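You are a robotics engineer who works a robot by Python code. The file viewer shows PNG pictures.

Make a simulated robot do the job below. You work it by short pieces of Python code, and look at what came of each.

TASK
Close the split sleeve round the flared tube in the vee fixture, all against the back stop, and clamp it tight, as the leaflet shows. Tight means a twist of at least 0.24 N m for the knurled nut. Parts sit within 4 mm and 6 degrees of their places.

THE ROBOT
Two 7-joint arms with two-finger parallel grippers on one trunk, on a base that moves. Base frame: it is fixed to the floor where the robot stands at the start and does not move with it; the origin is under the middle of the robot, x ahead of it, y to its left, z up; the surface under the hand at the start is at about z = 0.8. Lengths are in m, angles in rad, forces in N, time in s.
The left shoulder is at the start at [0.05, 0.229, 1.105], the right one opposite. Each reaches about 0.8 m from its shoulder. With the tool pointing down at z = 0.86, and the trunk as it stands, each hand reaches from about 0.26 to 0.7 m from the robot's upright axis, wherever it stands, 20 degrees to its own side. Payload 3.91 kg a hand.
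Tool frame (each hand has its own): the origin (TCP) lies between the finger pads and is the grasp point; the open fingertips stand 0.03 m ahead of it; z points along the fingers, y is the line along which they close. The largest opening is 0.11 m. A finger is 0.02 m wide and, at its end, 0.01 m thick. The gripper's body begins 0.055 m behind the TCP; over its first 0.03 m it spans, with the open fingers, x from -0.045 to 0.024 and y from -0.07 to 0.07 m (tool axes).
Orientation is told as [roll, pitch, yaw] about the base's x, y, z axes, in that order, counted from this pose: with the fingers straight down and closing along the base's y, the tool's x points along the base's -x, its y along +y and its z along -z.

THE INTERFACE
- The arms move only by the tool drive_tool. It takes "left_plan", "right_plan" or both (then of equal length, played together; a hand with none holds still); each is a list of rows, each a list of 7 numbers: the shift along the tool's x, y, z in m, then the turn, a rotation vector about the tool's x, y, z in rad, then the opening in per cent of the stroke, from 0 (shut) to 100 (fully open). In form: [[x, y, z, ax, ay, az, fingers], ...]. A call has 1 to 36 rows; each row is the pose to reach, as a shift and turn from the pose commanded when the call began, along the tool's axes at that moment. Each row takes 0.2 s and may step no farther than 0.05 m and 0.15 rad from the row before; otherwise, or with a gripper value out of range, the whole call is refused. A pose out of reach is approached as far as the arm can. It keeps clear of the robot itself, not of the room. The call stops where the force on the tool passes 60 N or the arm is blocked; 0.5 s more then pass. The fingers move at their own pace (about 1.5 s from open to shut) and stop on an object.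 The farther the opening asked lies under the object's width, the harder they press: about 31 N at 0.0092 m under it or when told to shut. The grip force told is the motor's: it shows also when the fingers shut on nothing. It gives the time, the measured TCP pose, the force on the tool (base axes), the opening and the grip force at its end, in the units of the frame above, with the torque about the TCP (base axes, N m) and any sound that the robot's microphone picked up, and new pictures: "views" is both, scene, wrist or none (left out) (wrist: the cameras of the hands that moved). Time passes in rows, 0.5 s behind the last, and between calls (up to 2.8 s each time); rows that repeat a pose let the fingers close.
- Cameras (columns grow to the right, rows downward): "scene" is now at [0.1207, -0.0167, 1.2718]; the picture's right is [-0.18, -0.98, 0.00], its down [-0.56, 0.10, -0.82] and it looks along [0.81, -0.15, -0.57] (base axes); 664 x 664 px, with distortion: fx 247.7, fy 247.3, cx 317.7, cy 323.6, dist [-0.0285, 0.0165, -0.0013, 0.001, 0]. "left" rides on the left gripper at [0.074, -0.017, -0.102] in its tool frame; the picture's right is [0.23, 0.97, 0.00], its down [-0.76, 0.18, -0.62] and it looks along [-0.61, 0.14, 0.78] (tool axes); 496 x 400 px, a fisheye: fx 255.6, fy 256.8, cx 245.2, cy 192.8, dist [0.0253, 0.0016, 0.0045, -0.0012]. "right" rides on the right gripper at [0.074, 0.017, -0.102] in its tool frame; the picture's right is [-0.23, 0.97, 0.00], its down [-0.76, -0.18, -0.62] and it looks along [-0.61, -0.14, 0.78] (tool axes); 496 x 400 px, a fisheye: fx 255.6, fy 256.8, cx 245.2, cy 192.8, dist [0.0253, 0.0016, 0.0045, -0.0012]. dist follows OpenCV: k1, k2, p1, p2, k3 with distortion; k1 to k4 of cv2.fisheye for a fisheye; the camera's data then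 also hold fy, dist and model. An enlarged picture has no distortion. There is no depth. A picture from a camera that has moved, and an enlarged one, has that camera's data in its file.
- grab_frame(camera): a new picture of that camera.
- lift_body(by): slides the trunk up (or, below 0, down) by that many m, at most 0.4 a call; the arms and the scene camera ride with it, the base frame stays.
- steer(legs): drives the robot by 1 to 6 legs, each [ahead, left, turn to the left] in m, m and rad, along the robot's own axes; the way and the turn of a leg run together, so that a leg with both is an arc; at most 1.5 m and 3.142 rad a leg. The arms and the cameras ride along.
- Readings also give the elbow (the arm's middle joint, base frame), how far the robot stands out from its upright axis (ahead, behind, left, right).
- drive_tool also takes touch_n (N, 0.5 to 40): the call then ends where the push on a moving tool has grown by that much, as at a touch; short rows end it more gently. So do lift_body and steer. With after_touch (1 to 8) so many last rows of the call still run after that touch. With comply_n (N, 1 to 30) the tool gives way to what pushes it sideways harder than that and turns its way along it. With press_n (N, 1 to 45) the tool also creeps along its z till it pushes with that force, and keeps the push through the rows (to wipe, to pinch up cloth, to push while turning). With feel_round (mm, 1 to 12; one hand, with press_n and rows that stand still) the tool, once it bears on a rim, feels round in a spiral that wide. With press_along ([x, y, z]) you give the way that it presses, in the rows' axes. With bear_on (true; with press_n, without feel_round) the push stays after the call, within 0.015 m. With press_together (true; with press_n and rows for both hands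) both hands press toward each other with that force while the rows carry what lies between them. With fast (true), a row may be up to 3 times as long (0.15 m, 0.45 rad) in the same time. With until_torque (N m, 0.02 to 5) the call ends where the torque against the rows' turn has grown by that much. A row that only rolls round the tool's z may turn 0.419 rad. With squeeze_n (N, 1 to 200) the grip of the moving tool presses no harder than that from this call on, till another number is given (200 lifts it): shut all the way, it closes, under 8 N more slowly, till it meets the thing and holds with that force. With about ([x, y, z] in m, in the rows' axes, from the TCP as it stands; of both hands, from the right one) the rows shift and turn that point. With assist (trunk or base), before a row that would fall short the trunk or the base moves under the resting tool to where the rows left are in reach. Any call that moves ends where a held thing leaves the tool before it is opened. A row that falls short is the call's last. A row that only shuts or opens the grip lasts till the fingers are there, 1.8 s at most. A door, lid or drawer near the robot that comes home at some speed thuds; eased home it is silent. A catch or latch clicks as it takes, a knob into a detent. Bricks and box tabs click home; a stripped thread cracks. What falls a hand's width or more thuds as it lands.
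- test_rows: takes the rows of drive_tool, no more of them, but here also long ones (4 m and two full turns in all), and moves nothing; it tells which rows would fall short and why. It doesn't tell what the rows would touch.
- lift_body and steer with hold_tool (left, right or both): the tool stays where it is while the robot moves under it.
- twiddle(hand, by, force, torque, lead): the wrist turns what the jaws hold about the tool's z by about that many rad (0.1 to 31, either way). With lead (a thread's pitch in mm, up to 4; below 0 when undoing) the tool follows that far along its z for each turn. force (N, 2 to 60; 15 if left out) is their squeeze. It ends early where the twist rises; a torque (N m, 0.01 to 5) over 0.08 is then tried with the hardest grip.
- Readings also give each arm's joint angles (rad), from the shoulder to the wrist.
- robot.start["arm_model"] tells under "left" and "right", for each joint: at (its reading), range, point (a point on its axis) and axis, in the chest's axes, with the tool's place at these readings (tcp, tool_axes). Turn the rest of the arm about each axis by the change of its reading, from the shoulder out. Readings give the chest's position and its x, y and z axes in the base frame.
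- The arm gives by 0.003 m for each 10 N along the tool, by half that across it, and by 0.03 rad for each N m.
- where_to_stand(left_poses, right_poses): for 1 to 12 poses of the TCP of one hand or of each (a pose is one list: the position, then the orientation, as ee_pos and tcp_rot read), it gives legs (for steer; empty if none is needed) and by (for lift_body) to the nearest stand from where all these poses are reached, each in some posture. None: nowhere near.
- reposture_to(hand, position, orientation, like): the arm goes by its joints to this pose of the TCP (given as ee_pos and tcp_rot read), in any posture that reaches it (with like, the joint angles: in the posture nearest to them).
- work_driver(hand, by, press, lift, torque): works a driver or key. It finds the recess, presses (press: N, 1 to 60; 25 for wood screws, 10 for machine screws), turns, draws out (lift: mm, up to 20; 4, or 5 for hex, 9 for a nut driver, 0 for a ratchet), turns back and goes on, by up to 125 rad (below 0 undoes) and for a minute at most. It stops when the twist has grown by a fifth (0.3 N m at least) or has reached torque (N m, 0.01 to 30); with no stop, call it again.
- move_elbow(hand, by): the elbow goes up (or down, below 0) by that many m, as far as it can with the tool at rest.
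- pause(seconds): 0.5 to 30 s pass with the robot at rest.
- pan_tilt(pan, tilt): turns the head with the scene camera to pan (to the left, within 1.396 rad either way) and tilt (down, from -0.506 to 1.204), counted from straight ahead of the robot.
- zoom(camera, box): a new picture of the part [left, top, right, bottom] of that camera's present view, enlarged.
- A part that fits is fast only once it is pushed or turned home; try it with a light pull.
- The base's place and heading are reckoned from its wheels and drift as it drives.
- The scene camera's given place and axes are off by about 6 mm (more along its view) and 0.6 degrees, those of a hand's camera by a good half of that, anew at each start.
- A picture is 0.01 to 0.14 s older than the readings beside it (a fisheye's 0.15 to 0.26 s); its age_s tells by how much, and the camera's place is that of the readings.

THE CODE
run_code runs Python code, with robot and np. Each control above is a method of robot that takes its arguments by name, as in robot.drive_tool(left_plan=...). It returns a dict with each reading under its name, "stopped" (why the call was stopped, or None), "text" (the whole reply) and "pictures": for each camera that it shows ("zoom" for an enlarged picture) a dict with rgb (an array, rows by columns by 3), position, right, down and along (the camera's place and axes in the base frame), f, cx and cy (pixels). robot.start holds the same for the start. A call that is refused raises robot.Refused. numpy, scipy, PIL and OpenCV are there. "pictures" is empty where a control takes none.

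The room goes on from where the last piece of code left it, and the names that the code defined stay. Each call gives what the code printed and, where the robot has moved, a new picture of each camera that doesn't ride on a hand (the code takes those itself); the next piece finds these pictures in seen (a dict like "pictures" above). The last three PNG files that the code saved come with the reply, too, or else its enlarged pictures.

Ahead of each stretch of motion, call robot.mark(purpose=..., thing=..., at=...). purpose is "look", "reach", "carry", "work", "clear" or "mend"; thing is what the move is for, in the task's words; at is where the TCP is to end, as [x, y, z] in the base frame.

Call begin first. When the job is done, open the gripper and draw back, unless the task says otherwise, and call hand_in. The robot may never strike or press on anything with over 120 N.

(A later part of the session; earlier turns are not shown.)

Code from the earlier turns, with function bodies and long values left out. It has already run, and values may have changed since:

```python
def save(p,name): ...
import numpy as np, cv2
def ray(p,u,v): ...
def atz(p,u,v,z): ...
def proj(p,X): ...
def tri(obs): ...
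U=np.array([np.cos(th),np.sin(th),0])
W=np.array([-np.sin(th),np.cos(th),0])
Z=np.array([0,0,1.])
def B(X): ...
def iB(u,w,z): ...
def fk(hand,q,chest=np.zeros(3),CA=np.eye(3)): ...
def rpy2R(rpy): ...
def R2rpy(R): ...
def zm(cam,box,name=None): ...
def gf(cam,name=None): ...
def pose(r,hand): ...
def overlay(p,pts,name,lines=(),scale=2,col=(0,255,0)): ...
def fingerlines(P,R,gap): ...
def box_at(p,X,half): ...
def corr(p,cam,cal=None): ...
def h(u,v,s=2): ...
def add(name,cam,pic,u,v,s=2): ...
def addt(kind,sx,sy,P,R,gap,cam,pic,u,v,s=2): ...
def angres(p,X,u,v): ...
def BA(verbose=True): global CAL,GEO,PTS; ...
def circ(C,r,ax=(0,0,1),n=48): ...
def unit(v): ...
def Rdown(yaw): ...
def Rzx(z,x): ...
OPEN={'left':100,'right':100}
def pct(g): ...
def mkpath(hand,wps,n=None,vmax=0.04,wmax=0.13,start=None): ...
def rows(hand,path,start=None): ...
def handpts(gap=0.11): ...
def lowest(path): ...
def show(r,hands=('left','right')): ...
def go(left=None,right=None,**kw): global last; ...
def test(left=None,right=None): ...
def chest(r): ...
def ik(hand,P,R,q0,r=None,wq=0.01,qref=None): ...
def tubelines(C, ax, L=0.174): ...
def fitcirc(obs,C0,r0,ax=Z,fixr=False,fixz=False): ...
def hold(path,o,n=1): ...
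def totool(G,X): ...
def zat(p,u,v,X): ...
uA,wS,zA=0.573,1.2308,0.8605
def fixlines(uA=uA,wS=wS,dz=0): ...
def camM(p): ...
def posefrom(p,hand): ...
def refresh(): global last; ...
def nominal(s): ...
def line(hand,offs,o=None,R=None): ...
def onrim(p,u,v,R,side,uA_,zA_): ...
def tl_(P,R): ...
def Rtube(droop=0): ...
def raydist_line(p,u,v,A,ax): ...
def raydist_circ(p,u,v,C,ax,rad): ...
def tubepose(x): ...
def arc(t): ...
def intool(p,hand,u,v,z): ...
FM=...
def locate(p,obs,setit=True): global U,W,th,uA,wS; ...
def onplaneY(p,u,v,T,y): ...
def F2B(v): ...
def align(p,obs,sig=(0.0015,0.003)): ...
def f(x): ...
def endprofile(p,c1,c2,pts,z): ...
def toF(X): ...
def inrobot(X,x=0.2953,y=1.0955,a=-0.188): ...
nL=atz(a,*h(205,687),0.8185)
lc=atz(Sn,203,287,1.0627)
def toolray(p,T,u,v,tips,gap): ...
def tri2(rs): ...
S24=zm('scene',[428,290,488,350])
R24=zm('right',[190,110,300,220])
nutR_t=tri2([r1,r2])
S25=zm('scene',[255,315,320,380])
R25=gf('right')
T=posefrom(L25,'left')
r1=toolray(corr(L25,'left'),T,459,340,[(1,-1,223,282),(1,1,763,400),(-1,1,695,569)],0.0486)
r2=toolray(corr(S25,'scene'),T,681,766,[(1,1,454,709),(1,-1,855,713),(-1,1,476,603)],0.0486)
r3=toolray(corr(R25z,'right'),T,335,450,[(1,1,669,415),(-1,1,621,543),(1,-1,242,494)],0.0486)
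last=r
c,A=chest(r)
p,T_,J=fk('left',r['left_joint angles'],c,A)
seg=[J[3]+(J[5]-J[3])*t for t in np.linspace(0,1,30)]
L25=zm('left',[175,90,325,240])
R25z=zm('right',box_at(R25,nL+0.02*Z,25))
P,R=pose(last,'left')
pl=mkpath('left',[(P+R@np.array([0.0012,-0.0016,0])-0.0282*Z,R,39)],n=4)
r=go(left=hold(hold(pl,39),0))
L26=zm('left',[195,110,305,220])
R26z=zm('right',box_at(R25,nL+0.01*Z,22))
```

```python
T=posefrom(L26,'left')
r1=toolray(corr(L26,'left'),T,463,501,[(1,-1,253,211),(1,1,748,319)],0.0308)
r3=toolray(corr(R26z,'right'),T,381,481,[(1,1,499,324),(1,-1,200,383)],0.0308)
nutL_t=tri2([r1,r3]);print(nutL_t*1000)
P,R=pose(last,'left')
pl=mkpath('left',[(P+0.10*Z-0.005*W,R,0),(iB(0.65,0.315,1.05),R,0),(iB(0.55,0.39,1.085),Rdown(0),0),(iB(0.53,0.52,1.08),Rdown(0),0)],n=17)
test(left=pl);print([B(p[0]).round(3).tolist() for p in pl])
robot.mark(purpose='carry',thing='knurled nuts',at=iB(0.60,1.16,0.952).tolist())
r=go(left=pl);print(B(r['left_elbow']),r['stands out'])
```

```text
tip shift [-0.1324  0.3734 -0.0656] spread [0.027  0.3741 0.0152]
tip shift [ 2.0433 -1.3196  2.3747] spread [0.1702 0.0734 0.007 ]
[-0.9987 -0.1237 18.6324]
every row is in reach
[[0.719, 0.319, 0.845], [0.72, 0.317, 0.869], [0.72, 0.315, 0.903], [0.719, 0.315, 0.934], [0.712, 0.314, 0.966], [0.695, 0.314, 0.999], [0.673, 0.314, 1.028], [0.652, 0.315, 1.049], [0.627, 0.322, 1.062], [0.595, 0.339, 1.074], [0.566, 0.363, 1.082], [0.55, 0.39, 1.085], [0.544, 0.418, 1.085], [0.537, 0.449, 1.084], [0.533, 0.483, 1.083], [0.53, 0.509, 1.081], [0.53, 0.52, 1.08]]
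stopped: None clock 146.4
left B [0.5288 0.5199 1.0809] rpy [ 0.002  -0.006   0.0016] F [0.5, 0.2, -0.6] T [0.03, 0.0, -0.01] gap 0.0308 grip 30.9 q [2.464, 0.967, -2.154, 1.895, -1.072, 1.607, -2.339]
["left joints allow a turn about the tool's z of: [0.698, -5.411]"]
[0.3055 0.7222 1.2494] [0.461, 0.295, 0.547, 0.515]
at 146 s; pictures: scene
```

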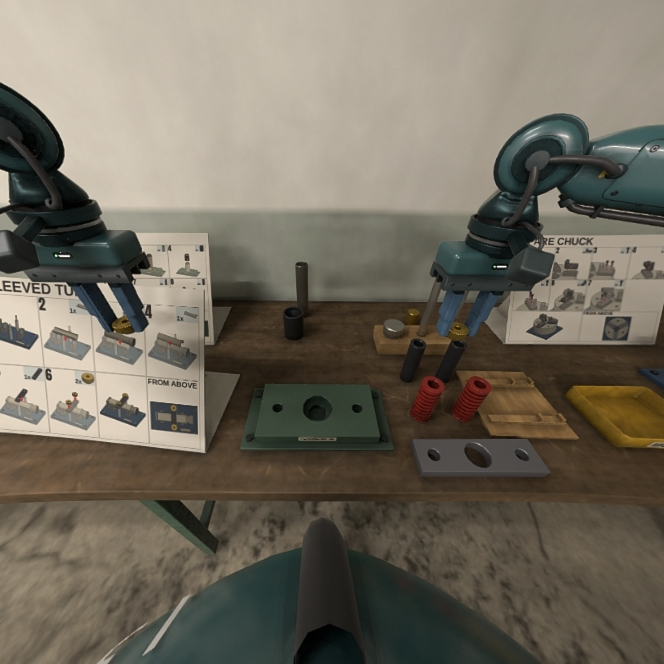

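```python
r=robot.steer(legs=[[-0.06,0.125,0.0],[0.0,0.775,0.0]]); last=r; show(r); print(r['robot x, y, heading'],B(r['chest position']))
S27=zm('scene',[265,325,385,420]);overlay(S27,[],'a.png')
```

```text
stopped: None clock 154.8
left B [0.4742 1.4207 1.0807] rpy [ 0.     -0.006   0.0006] F [0.1, -0.8, 0.3] T [0.04, 0.03, -0.01] gap 0.0308 grip 31.1 q [2.464, 0.969, -2.154, 1.897, -1.072, 1.607, -2.337]
right B [0.4826 0.9396 1.0694] rpy [-0.001  -0.003  -0.0024] F [-0.2, -0.6, -0.8] T [0.02, 0.01, 0.0] gap 0.0308 grip 30.6 q [2.103, 0.852, -1.749, 1.873, -1.176, 1.684, -2.136]
[]
[0.3275, 1.1051, -0.24] [0.0699 1.1497 1.1088]
at 155 s; pictures: scene, a.png
```

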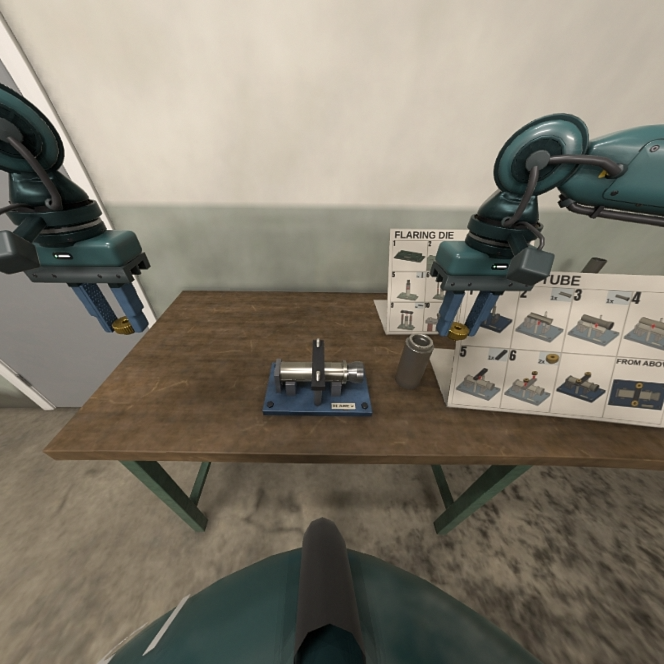

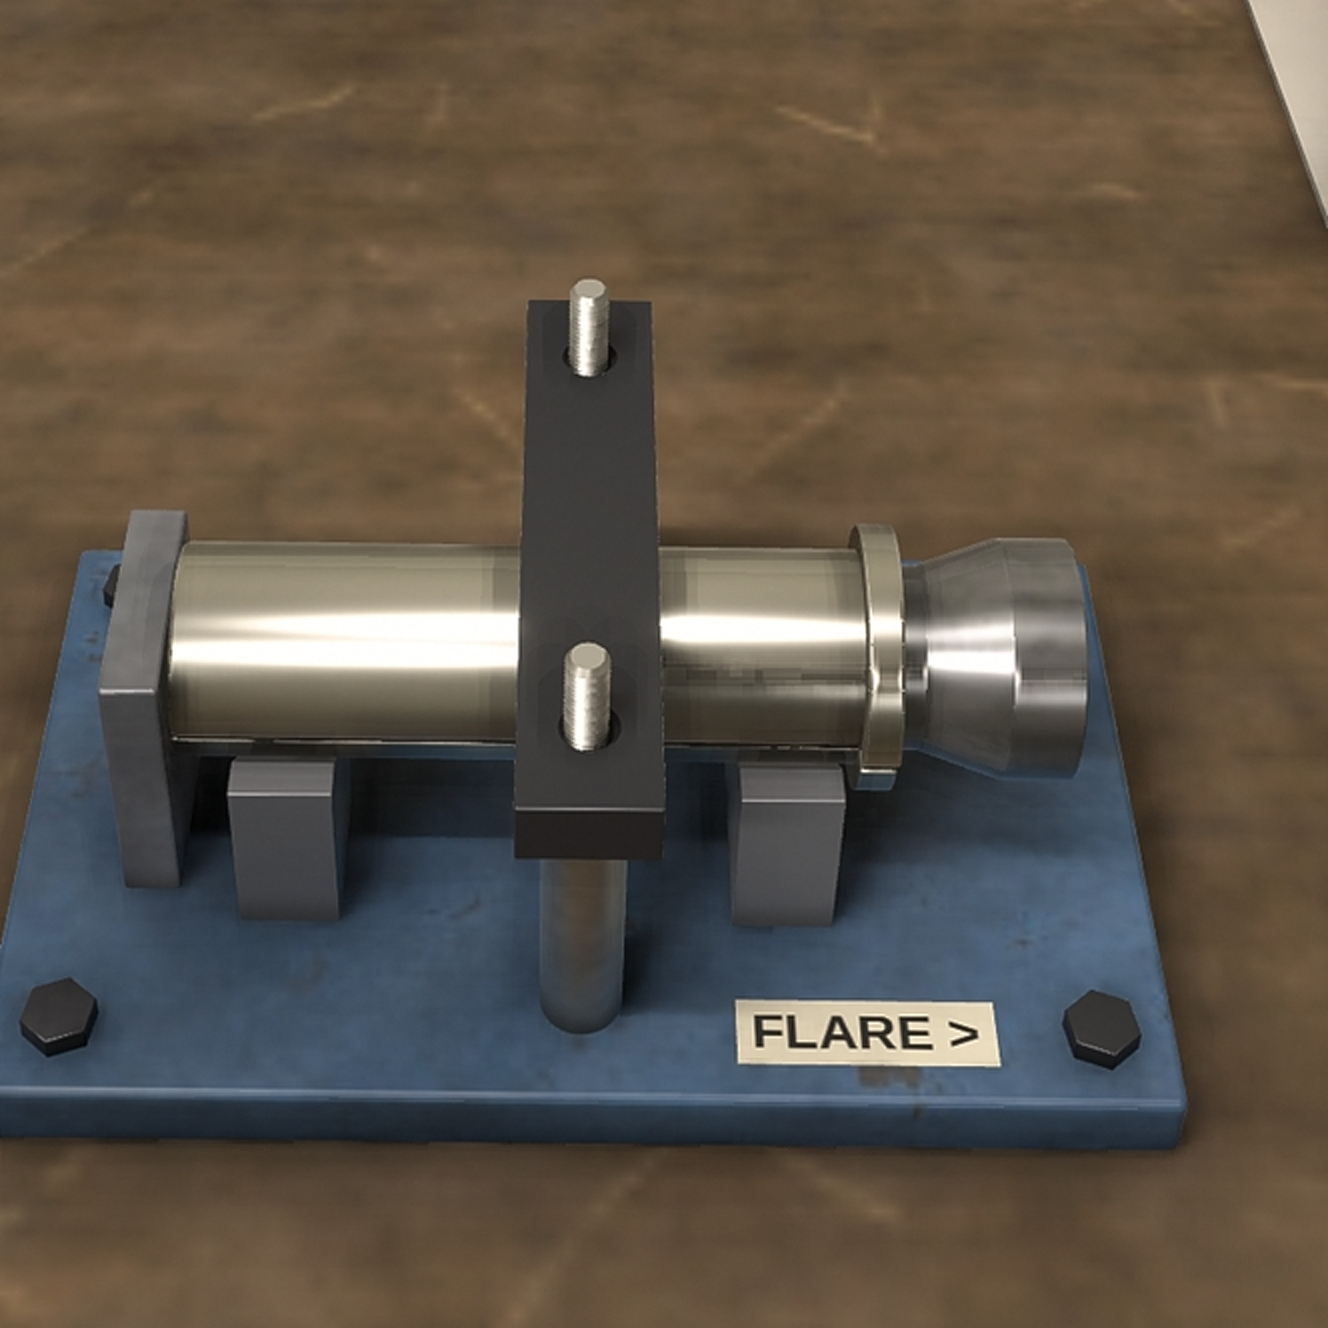

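```python
locate(corr(S27,'scene'),dict(studN=(588,654),studF=(589,289),stopN=(156,691),stopF=(184,512),v1b=(340,919),v2b=(834,926),backR=(1084,565),stopB=(179,887),labNL=(738,1064),labNR=(1001,1066)))
refresh()
sF_=F2B(FM['studF']);sN_=F2B(FM['studN'])
Rn=Rdown(0.3);Ph=sF_+0.006*Z-Rn@np.array([0.0026,0,0.0375])
pr=mkpath('right',[(Ph+0.045*Z-0.025*W-0.015*U,Rn,0),(Ph,Rn,0)],n=11)
test(right=pr);print(lowest(pr))
robot.mark(purpose='carry',thing='knurled nut',at=(Ph-0.008*Z).tolist())
r=go(right=hold(pr,0,3))
S28=zm('scene',[285,305,355,400]);overlay(corr(S28,'scene'),[],'b.png',fixlines(uA,wS)[5:])
R28=zm('right',[150,30,330,215]);overlay(corr(R28,'right'),[],'a.png',fixlines(uA,wS))
L28=gf('left');L28z=zm('left',box_at(L28,sF_*0.65+sN_*0.35,38));overlay(corr(L28z,'left'),[],'c.png',fixlines(uA,wS)[5:])
```

```text
yaw -0.2438551938506846 res [[-0.3, 0.2], [0.3, -0.1], [-0.2, 0.2], [0.3, -0.4], [-0.4, 0.3], [-0.1, 0.3], [0.5, -0.5], [-0.0, 0.0], [0.2, 0.0], [-0.2, -0.1]]
0.5433557090831697 1.233259456713219
left [0.4519 1.4266 1.0799] [-0.0002 -0.005   0.0141]
right [0.4679 0.9462 1.0683] [-0.002  -0.0034  0.0112]
every row is in reach
[[0.464, 0.967, 1.038], [0.477, 0.989, 1.037], [0.495, 1.018, 1.032], [0.512, 1.046, 1.025], [0.527, 1.07, 1.015], [0.541, 1.093, 1.004], [0.553, 1.113, 0.991], [0.564, 1.131, 0.976], [0.596, 1.143, 0.957], [0.602, 1.152, 0.936], [0.604, 1.156, 0.928]]
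stopped: None clock 157.6
right B [0.5929 1.1534 0.9574] rpy [ 0.004  -0.001   0.2999] F [0.5, -0.5, -1.0] T [0.03, -0.04, 0.05] gap 0.0308 grip 30.5 q [1.761, 0.094, -1.766, 1.096, -1.319, 1.497, -2.461]
['left_mean force: [0.07, 0.02, -0.8]', 'right_mean force: [0.07, -0.24, -0.84]', "right joints allow a turn about the tool's z of: [5.76, -0.524]"]
at 158 s; pictures: scene, b.png, a.png, c.png
```

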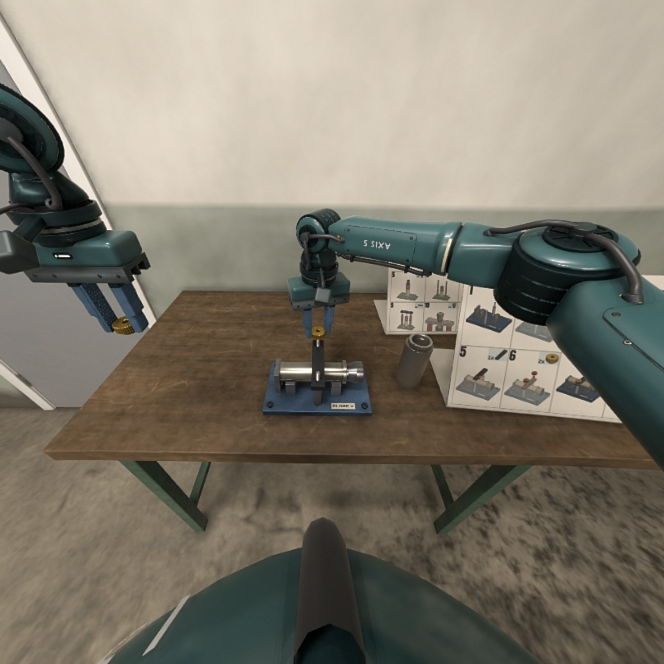

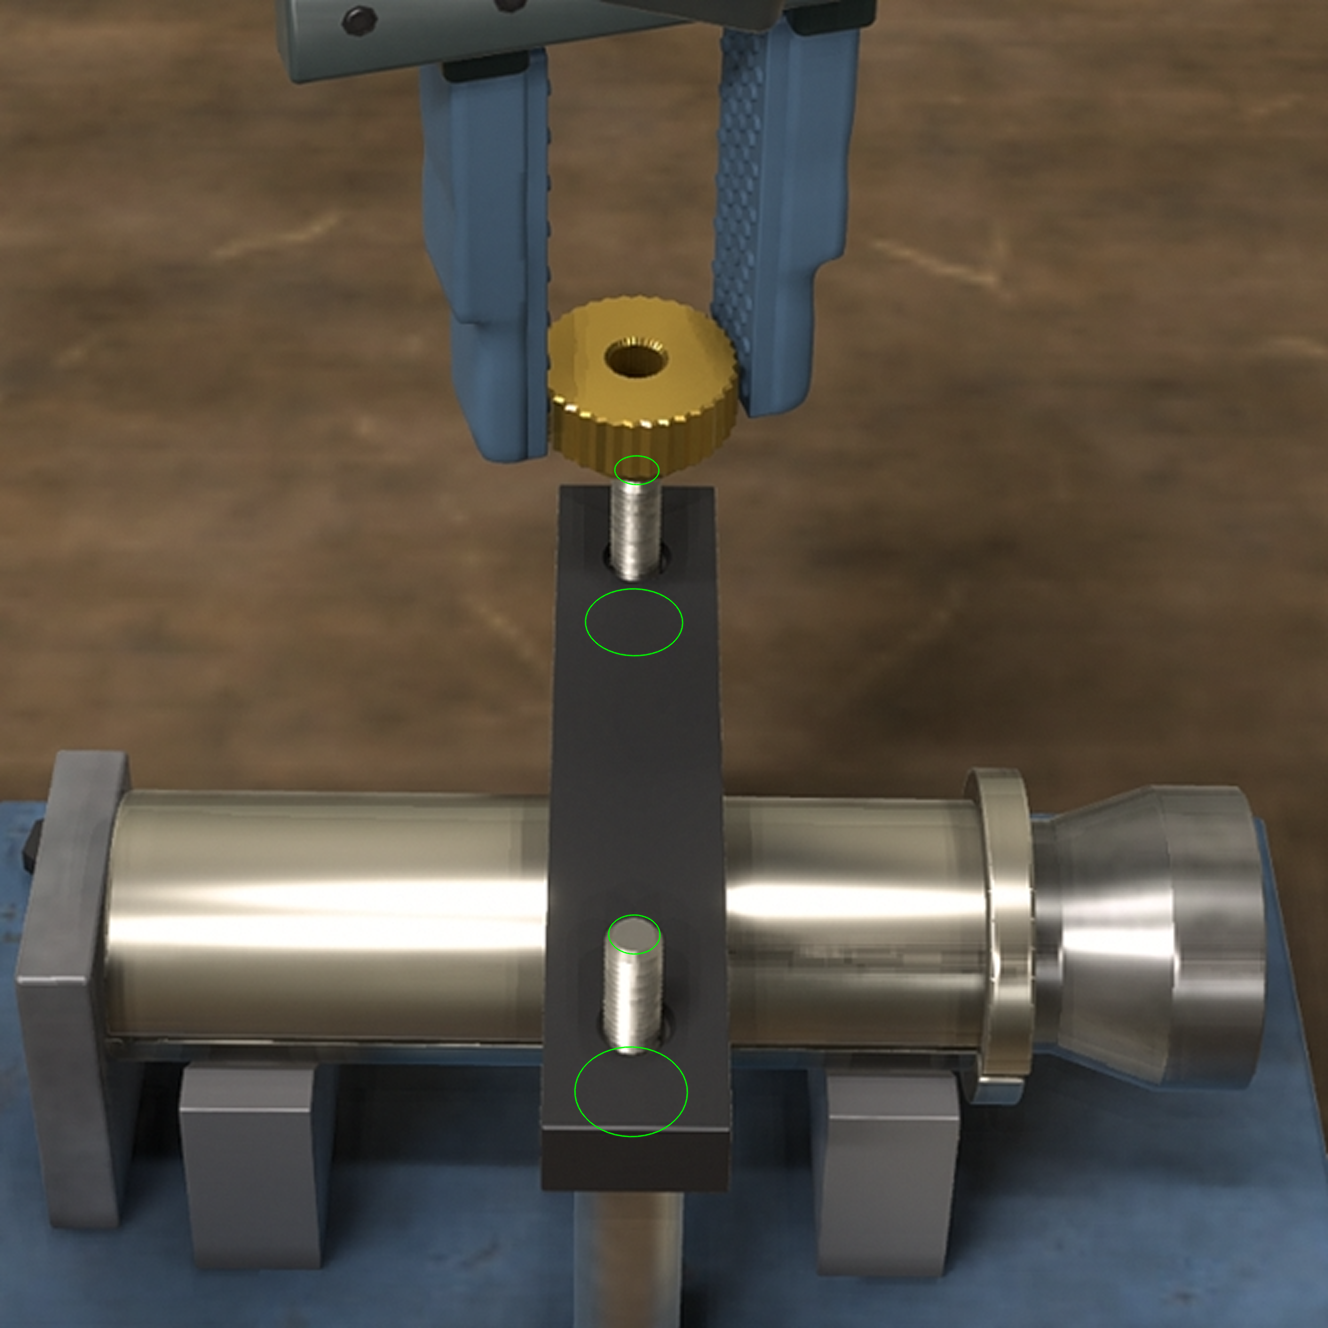

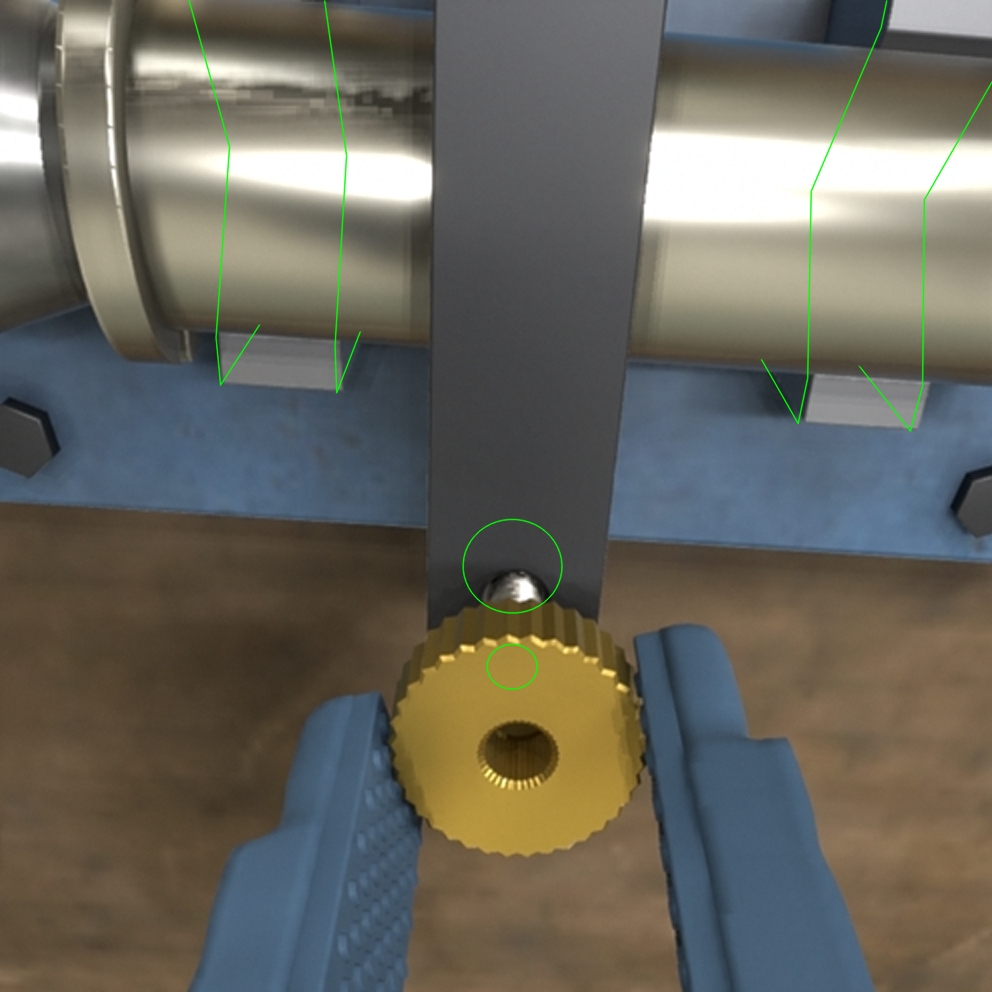

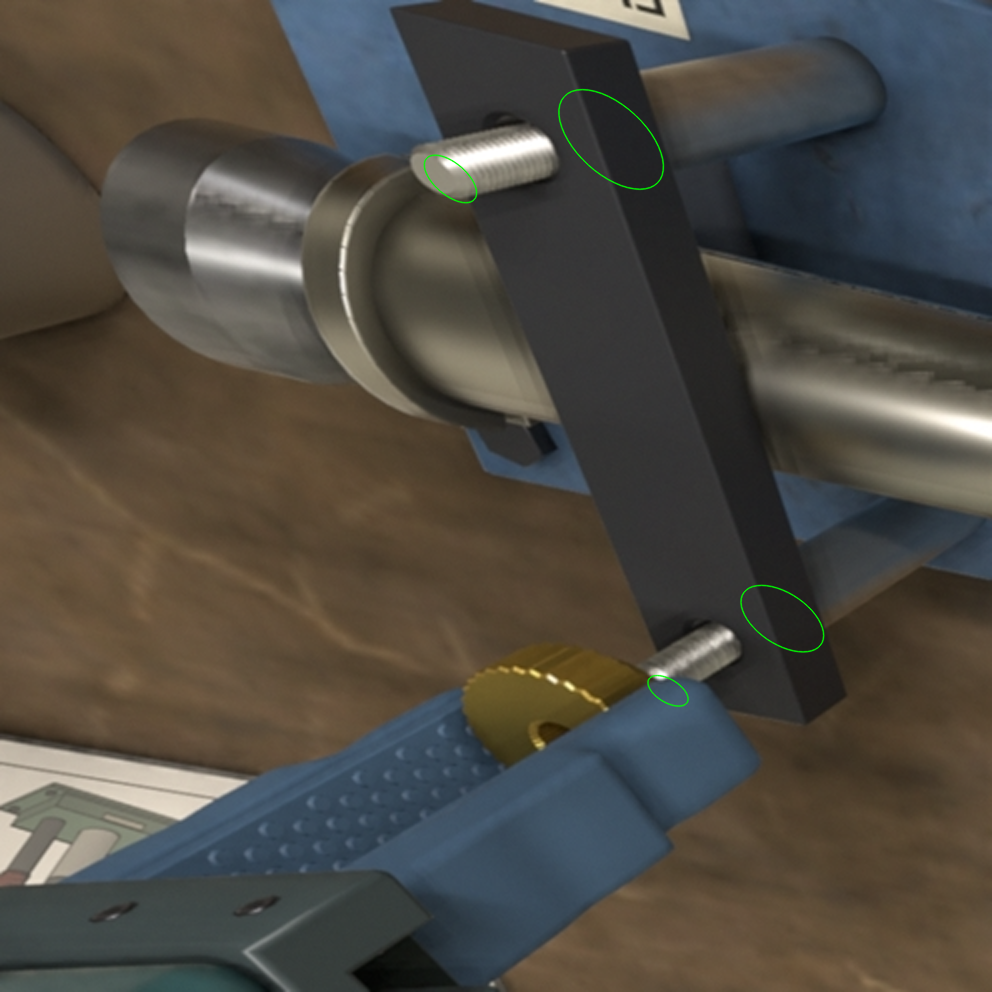

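```python
cS=align(corr(S28,'scene'),[(FM['studN'],634,935),(FM['stopN'],86,980),(FM['stopF'],126,752),(FM['v1b'],321,1269),(FM['v2b'],944,1276),(FM['backR'],1266,820),(FM['stopB'],117,1228)])
for n,(u,v) in dict(a=(541,1128),b=(730,1129),c=(559,487),d=(714,488)).items():
    FM['strap'+n]=toF(atz(cS,*h(u,v),0.8955));print(n,np.round(FM['strap'+n],4))
cR=align(corr(R28,'right'),[((0.0312,-0.1312,0.8545),221,384),((0.0312,-0.1118,0.8545),341,389),((0.0312,-0.0328,0.8545),805,421),((0.0312,-0.0131,0.8545),917,428),((-0.0237,-0.0328,0.8545),887,29)])
cL=align(corr(L28z,'left'),[(FM['studN'],438,175),(FM['strapa'],568,50),(FM['strapb'],390,7),(FM['strapc'],806,724),(FM['backR'],484,472)])
obs=[(cS,)+h(637,357),(cR,)+h(518,755),(cL,)+h(556,741)]
for sub in([0,1,2],[0,1],[0,2],[1,2]):
    X,e=tri([obs[i] for i in sub]);print(sub,(np.array(toF(X))-FM['studF'])*1000,np.array(e)*1000)
T=posefrom(R28,'right');print('by camera pose',(np.array(toF(T[0]+T[1]@nutR_t))-FM['studF'])*1000,'by reading',(np.array(toF(pose(last,'right')[0]+T[1]@nutR_t))-FM['studF'])*1000)
X=atz(cR,*h(518,755),0.9374);print((np.array(toF(X))-FM['studF'])*1000)
```

```text
align [ 0.0649 -0.3645 -0.3215] [-0.0002 -0.0005  0.0011] rms mm 0.23252646809762886
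a [-0.0666 -0.0688  0.8955]
b [-0.0663 -0.0944  0.8955]
c [ 0.0656 -0.0683  0.8955]
d [ 0.0659 -0.094   0.8955]
align [ 0.4335 -0.7375 -0.7254] [-0.0002 -0.0002  0.0001] rms mm 0.3807133185675848
align [0.933  2.5289 0.3156] [-0.0003  0.0032  0.0011] rms mm 0.5486206678033424
[0, 1, 2] [-0.8139  0.1583 23.6055] [0.17   0.1747 0.1634]
[0, 1] [-0.62    0.1652 23.5154] [0.148 0.148]
[0, 2] [-1.0527  0.3352 23.7696] [0.0942 0.0942]
[1, 2] [-0.7081  0.0006 23.4078] [0.1158 0.1158]
by camera pose [-1.0258 -0.3664 23.4098] by reading [-1.4036  0.3613 23.2649]
[-0.502   0.0269 23.3   ]
at 158 s; pictures: none, as the robot has not moved
```

```python
dz=[0.002,0.004]+list(0.004+0.001*np.arange(1,14))
offs=[-d*Z+min(1,d/0.004)*(0.0007*U-0.0001*W) for d in dz]
r=go(right=line('right',offs),touch_n=4)
S29=zm('scene',[295,315,345,365]);overlay(corr(S29,'scene'),[],'b.png')
```

```text
stopped: stopped in row 8 (right hand): the force on the tool changed by as much as was asked; the commanded pose now lies on the row's line, as far along as the tool got clock 159.8
right B [0.5946 1.1533 0.9511] rpy [ 0.004  -0.003   0.2989] F [-1.7, 0.2, 0.2] T [0.0, 0.02, 0.04] gap 0.0308 grip 30.9 q [1.749, 0.089, -1.772, 1.084, -1.326, 1.492, -2.468]
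["right joints allow a turn about the tool's z of: [5.76, -0.524]", "stopped in row 8 (right hand): the force on the tool changed by as much as was asked; the commanded pose now lies on the row's line, as far along as the tool got"]
at 160 s; pictures: scene, b.png
```

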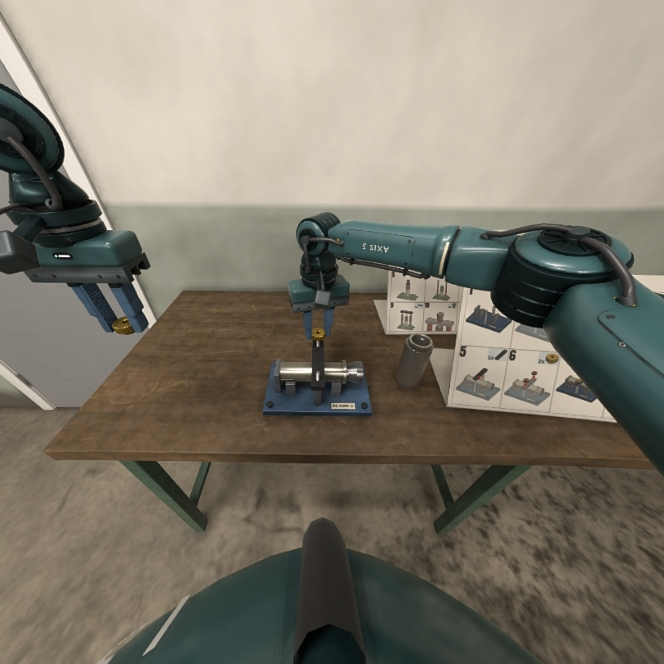

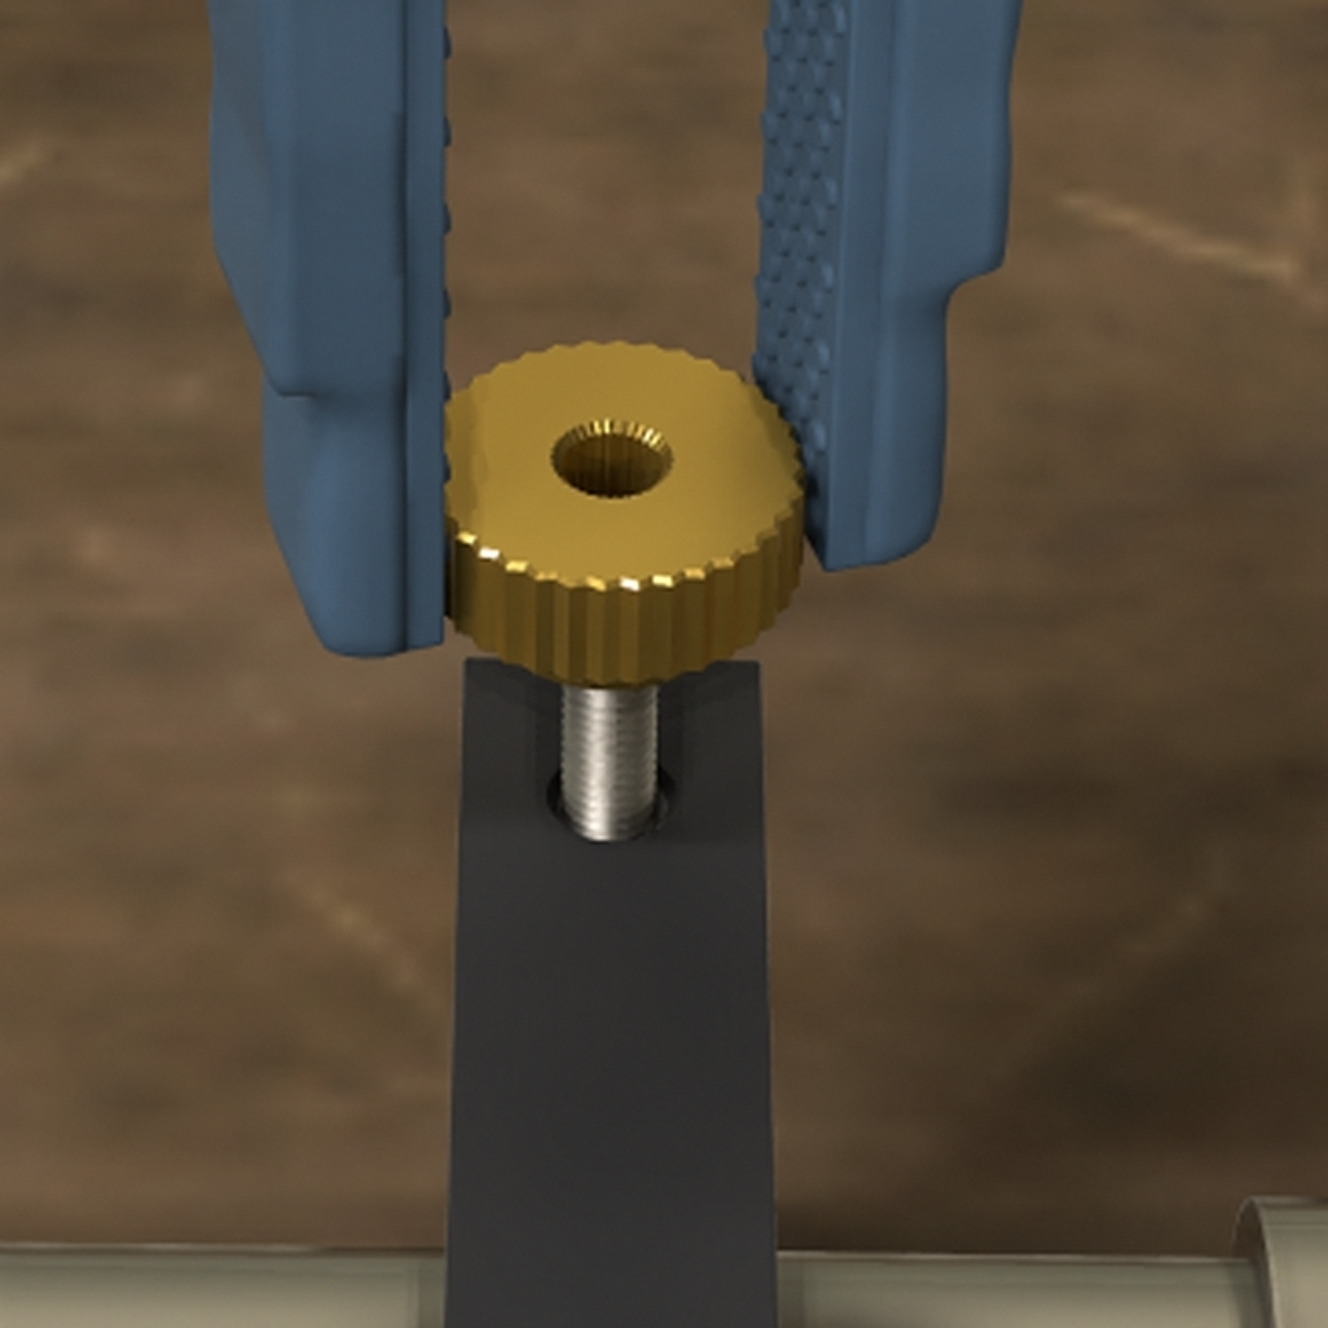

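```python
robot.mark(purpose='work',thing='knurled nut on the far stud',at=(sF_+0.018*Z).tolist())
def turnrows(total,step,o=0):
    n=int(np.ceil(abs(total)/step));return [[0,0,0,0,0,float(a),o] for a in np.linspace(0,total,n+1)[1:]]
try:
    r=robot.drive_tool(right_plan=turnrows(5.4,0.3),press_n=5,about=[0.0026,0,0.03],until_torque=0.15)
except robot.Refused as e:
    print('refused',e); r=robot.drive_tool(right_plan=turnrows(5.35,0.149),press_n=5,about=[0.0026,0,0.03],until_torque=0.15)
last=r;show(r,['right'])
S29=zm('scene',[295,315,345,365]);overlay(corr(S29,'scene'),[],'b.png')
```

```text
stopped: None clock 164.1
right B [0.5913 1.1539 0.9382] rpy [0.001  0.002  1.1769] F [-6.0, -2.9, 4.0] T [-0.05, 0.02, 0.02] gap 0.0308 grip 30.9 q [1.929, 0.002, -2.157, 1.094, -0.956, 1.271, 2.857]
["right joints allow a turn about the tool's z of: [0.175, -5.934]"]
at 164 s; pictures: scene, b.png
```

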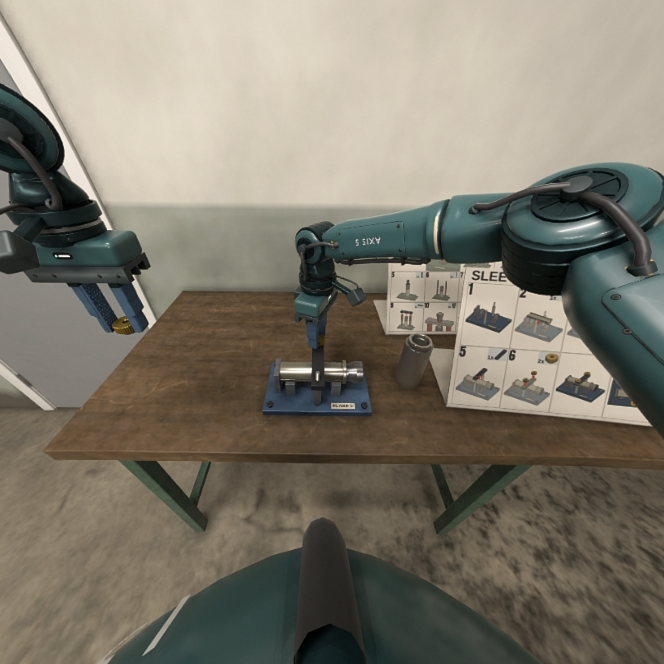

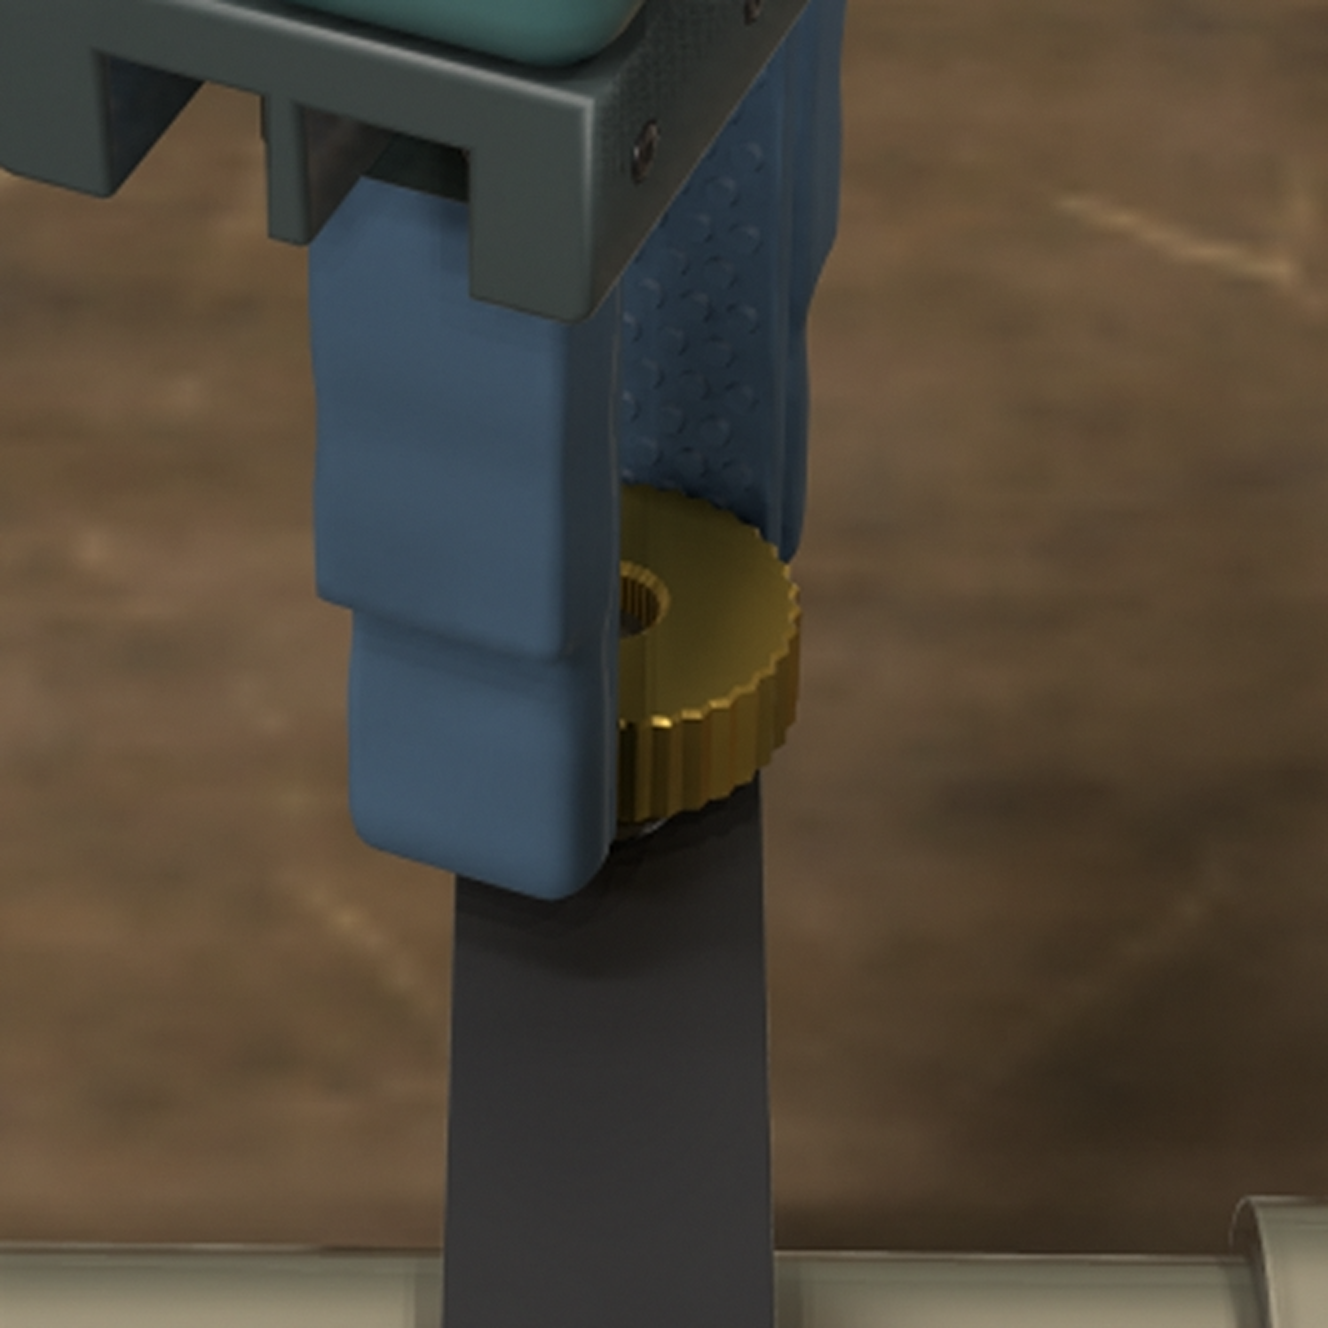

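```python
P,R=pose(last,'right')
sh=np.array([0.0026,0,0])+R.T@(-0.0009*U-0.00075*W)
rw=[[0,0,0,0,0,0,38]]+[[*map(float,sh),0,0,0,38]]+[[*map(float,sh),0,0,float(a),38] for a in np.linspace(0,-5.1,14)[1:]]
rw+=[rw[-1]]*2
r=robot.drive_tool(right_plan=rw);last=r;OPEN['right']=38;show(r,['right'])
S30=zm('scene',[295,315,345,365]);overlay(corr(S30,'scene'),[],'b.png')
R30=zm('right',[180,105,310,235]);overlay(R30,[],'a.png')
L30=zm('left',box_at(L28,sF_,22));overlay(L30,[],'c.png')
```

```text
stopped: None clock 168.7
right B [0.5904 1.1534 0.9357] rpy [ 0.006  -0.003   0.0049] F [0.6, 0.4, -0.5] T [-0.02, 0.0, 0.0] gap 0.0419 grip 0.1 q [1.71, 0.106, -1.744, 1.117, -1.375, 1.487, -2.152]
['left_mean force: [-0.27, -0.09, -1.4]', 'right_mean force: [0.21, -0.4, -0.15]', "right joints allow a turn about the tool's z of: [5.236, -0.873]"]
at 169 s; pictures: scene, b.png, a.png, c.png
```

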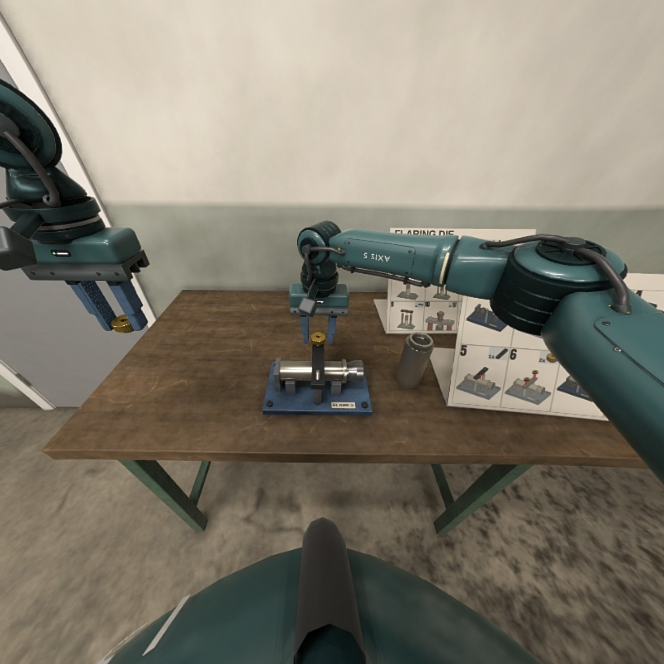

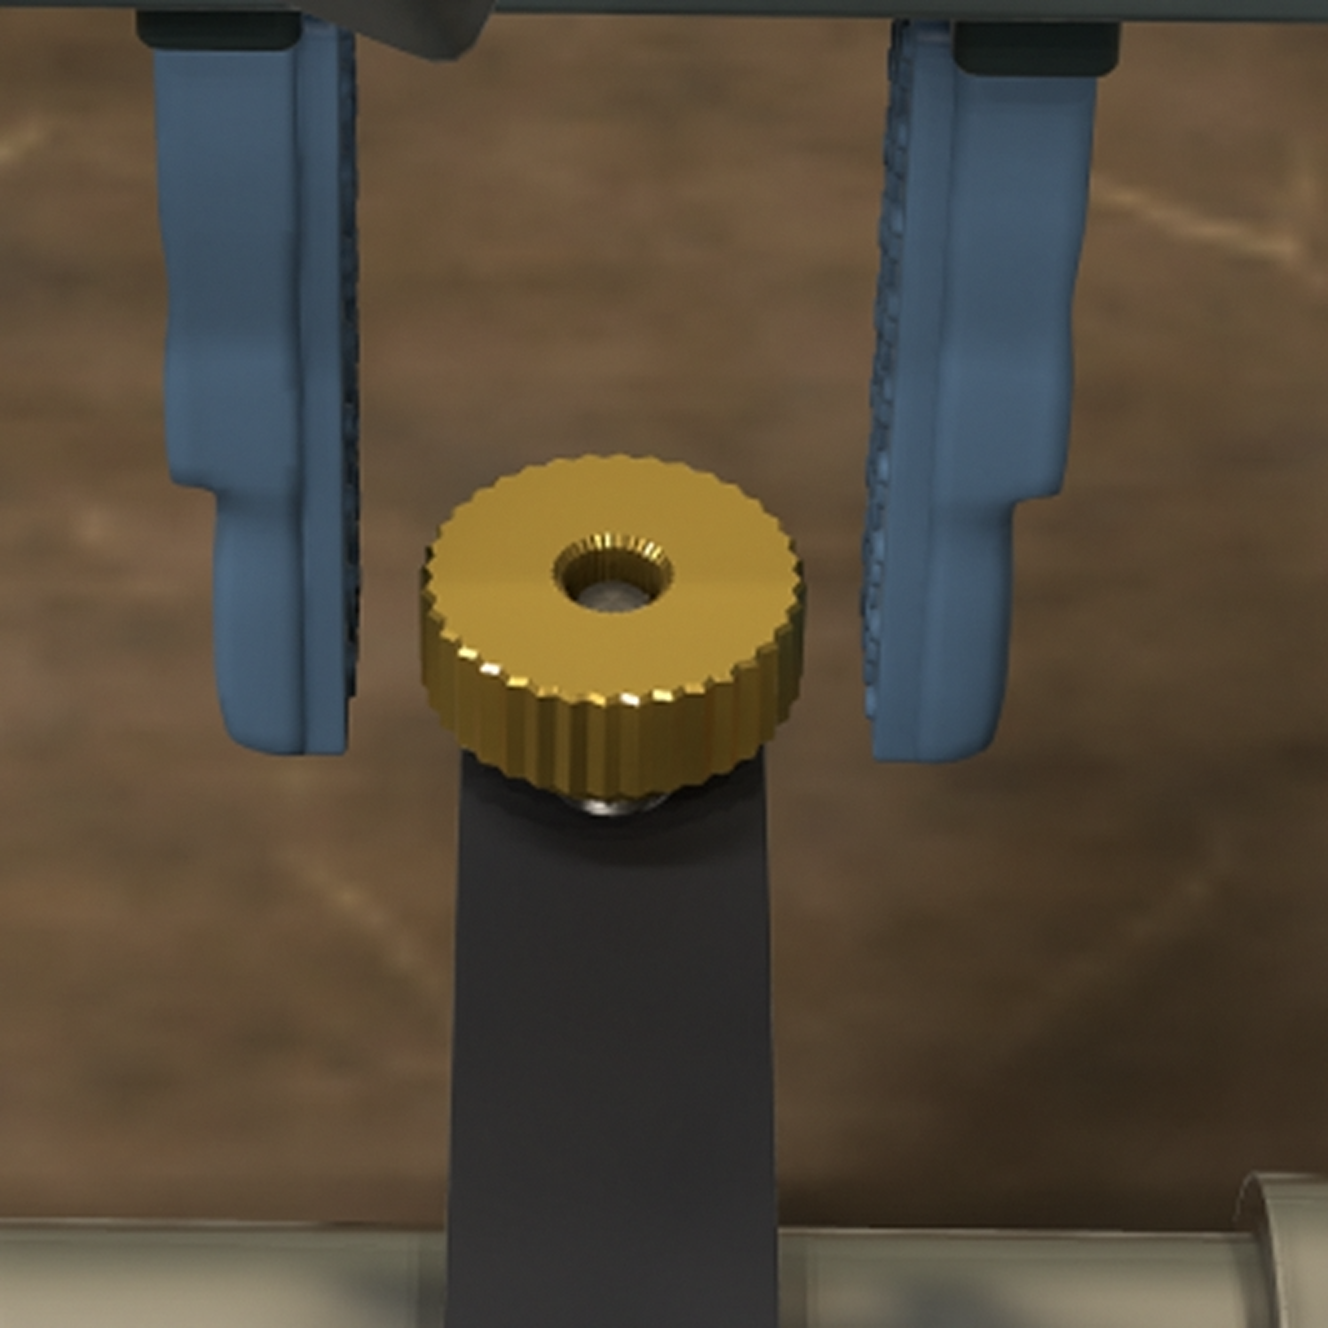

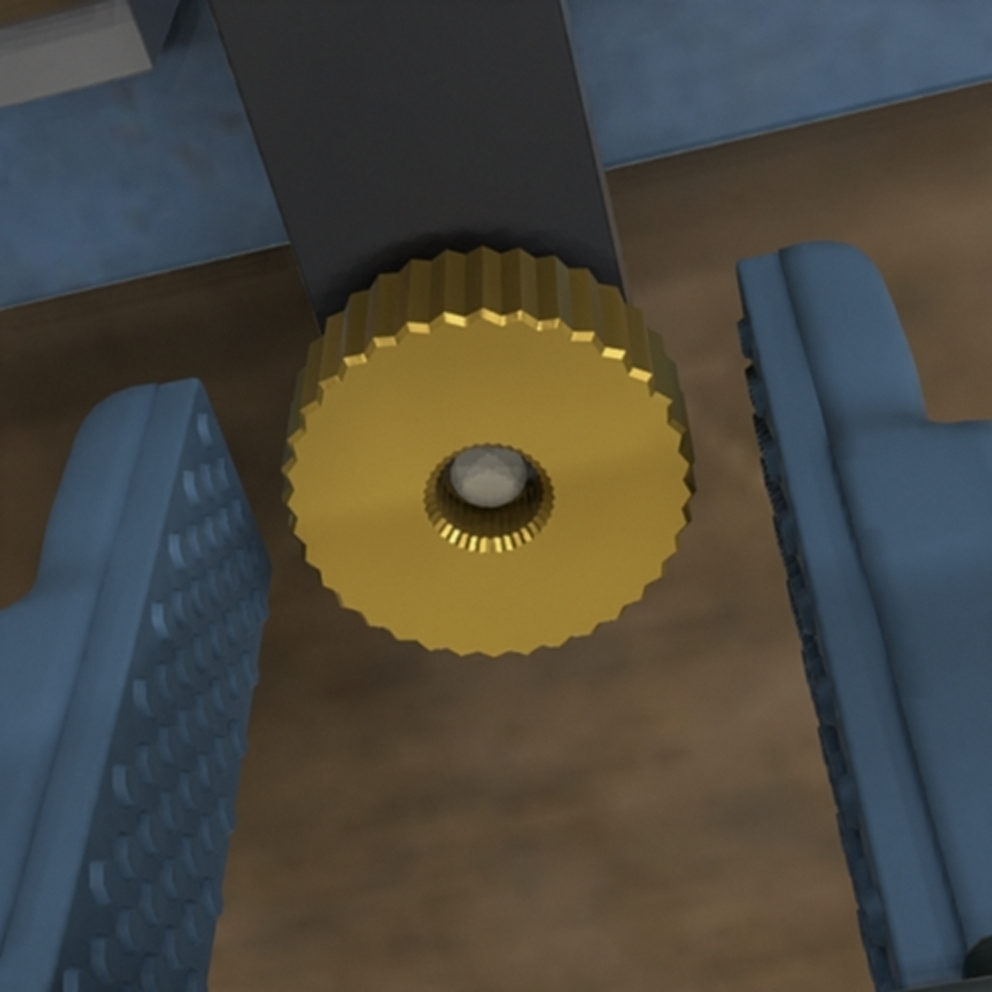

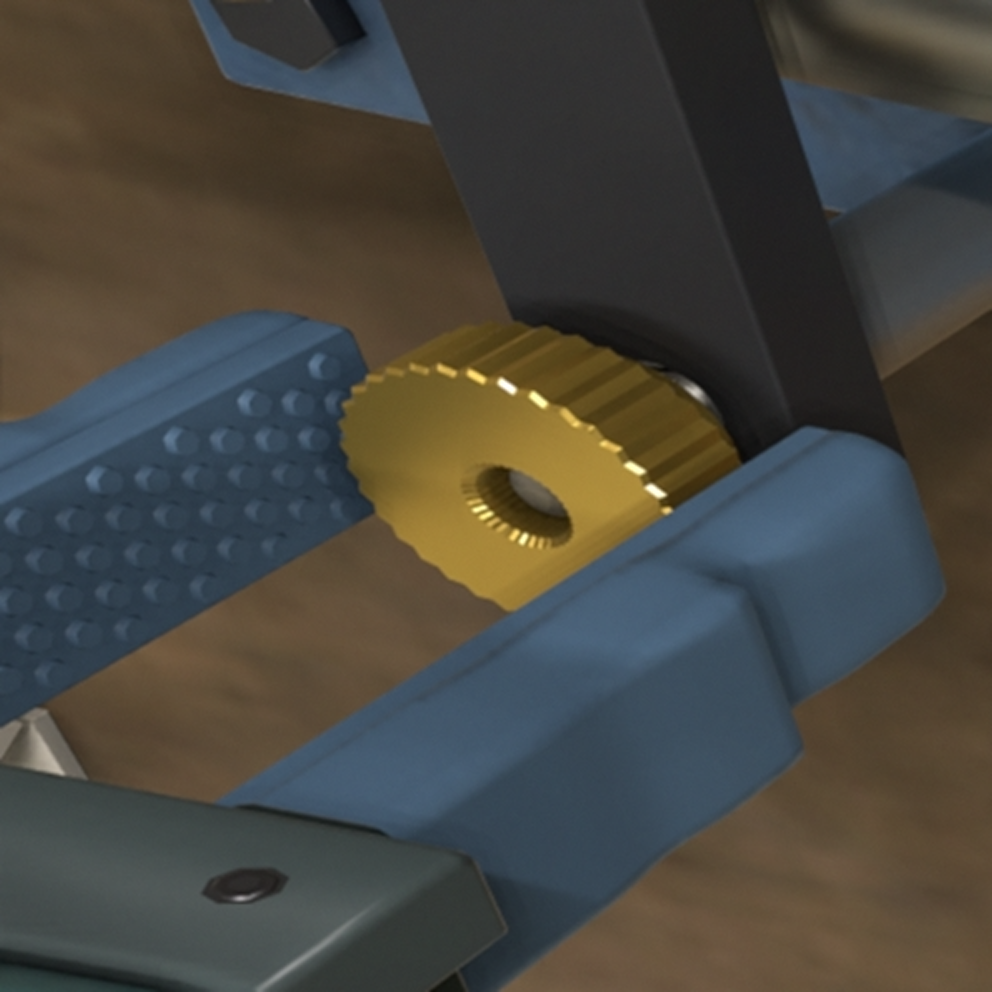

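```python
T=posefrom(R30,'right')
r1=toolray(corr(R30,'right'),T,489,498,[(1,-1,198,377),(1,1,736,263),(-1,-1,271,570)],0.0419)
r2=toolray(corr(S30,'scene'),T,613,573,[(1,1,346,754),(1,-1,874,761)],0.0419)
r3=toolray(corr(L30,'left'),T,517,505,[(1,-1,349,328),(1,1,800,427)],0.0419)
print(tri2([r1,r2,r3])*1000,tri2([r1,r3])*1000,tri2([r2,r3])*1000)
print(toF(zat(corr(S30,'scene'),*h(613,573),sF_)))
```

```text
tip shift [ 0.6486 -0.7439  0.2863] spread [0.0303 0.3953 0.075 ]
tip shift [ 0.4446 -0.249   0.5009] spread [0.0073 0.1741 0.0198]
tip shift [-0.2034  1.8039  1.5534] spread [0.4153 0.096  0.255 ]
[ 1.2307  0.1487 17.514 ] [ 1.4143  0.3517 17.3477] [ 1.1985  0.0064 17.596 ]
(np.float64(0.0484990776787817), np.float64(-0.08110354860450264), np.float64(0.9172660545955567))
at 169 s; pictures: none, as the robot has not moved
```

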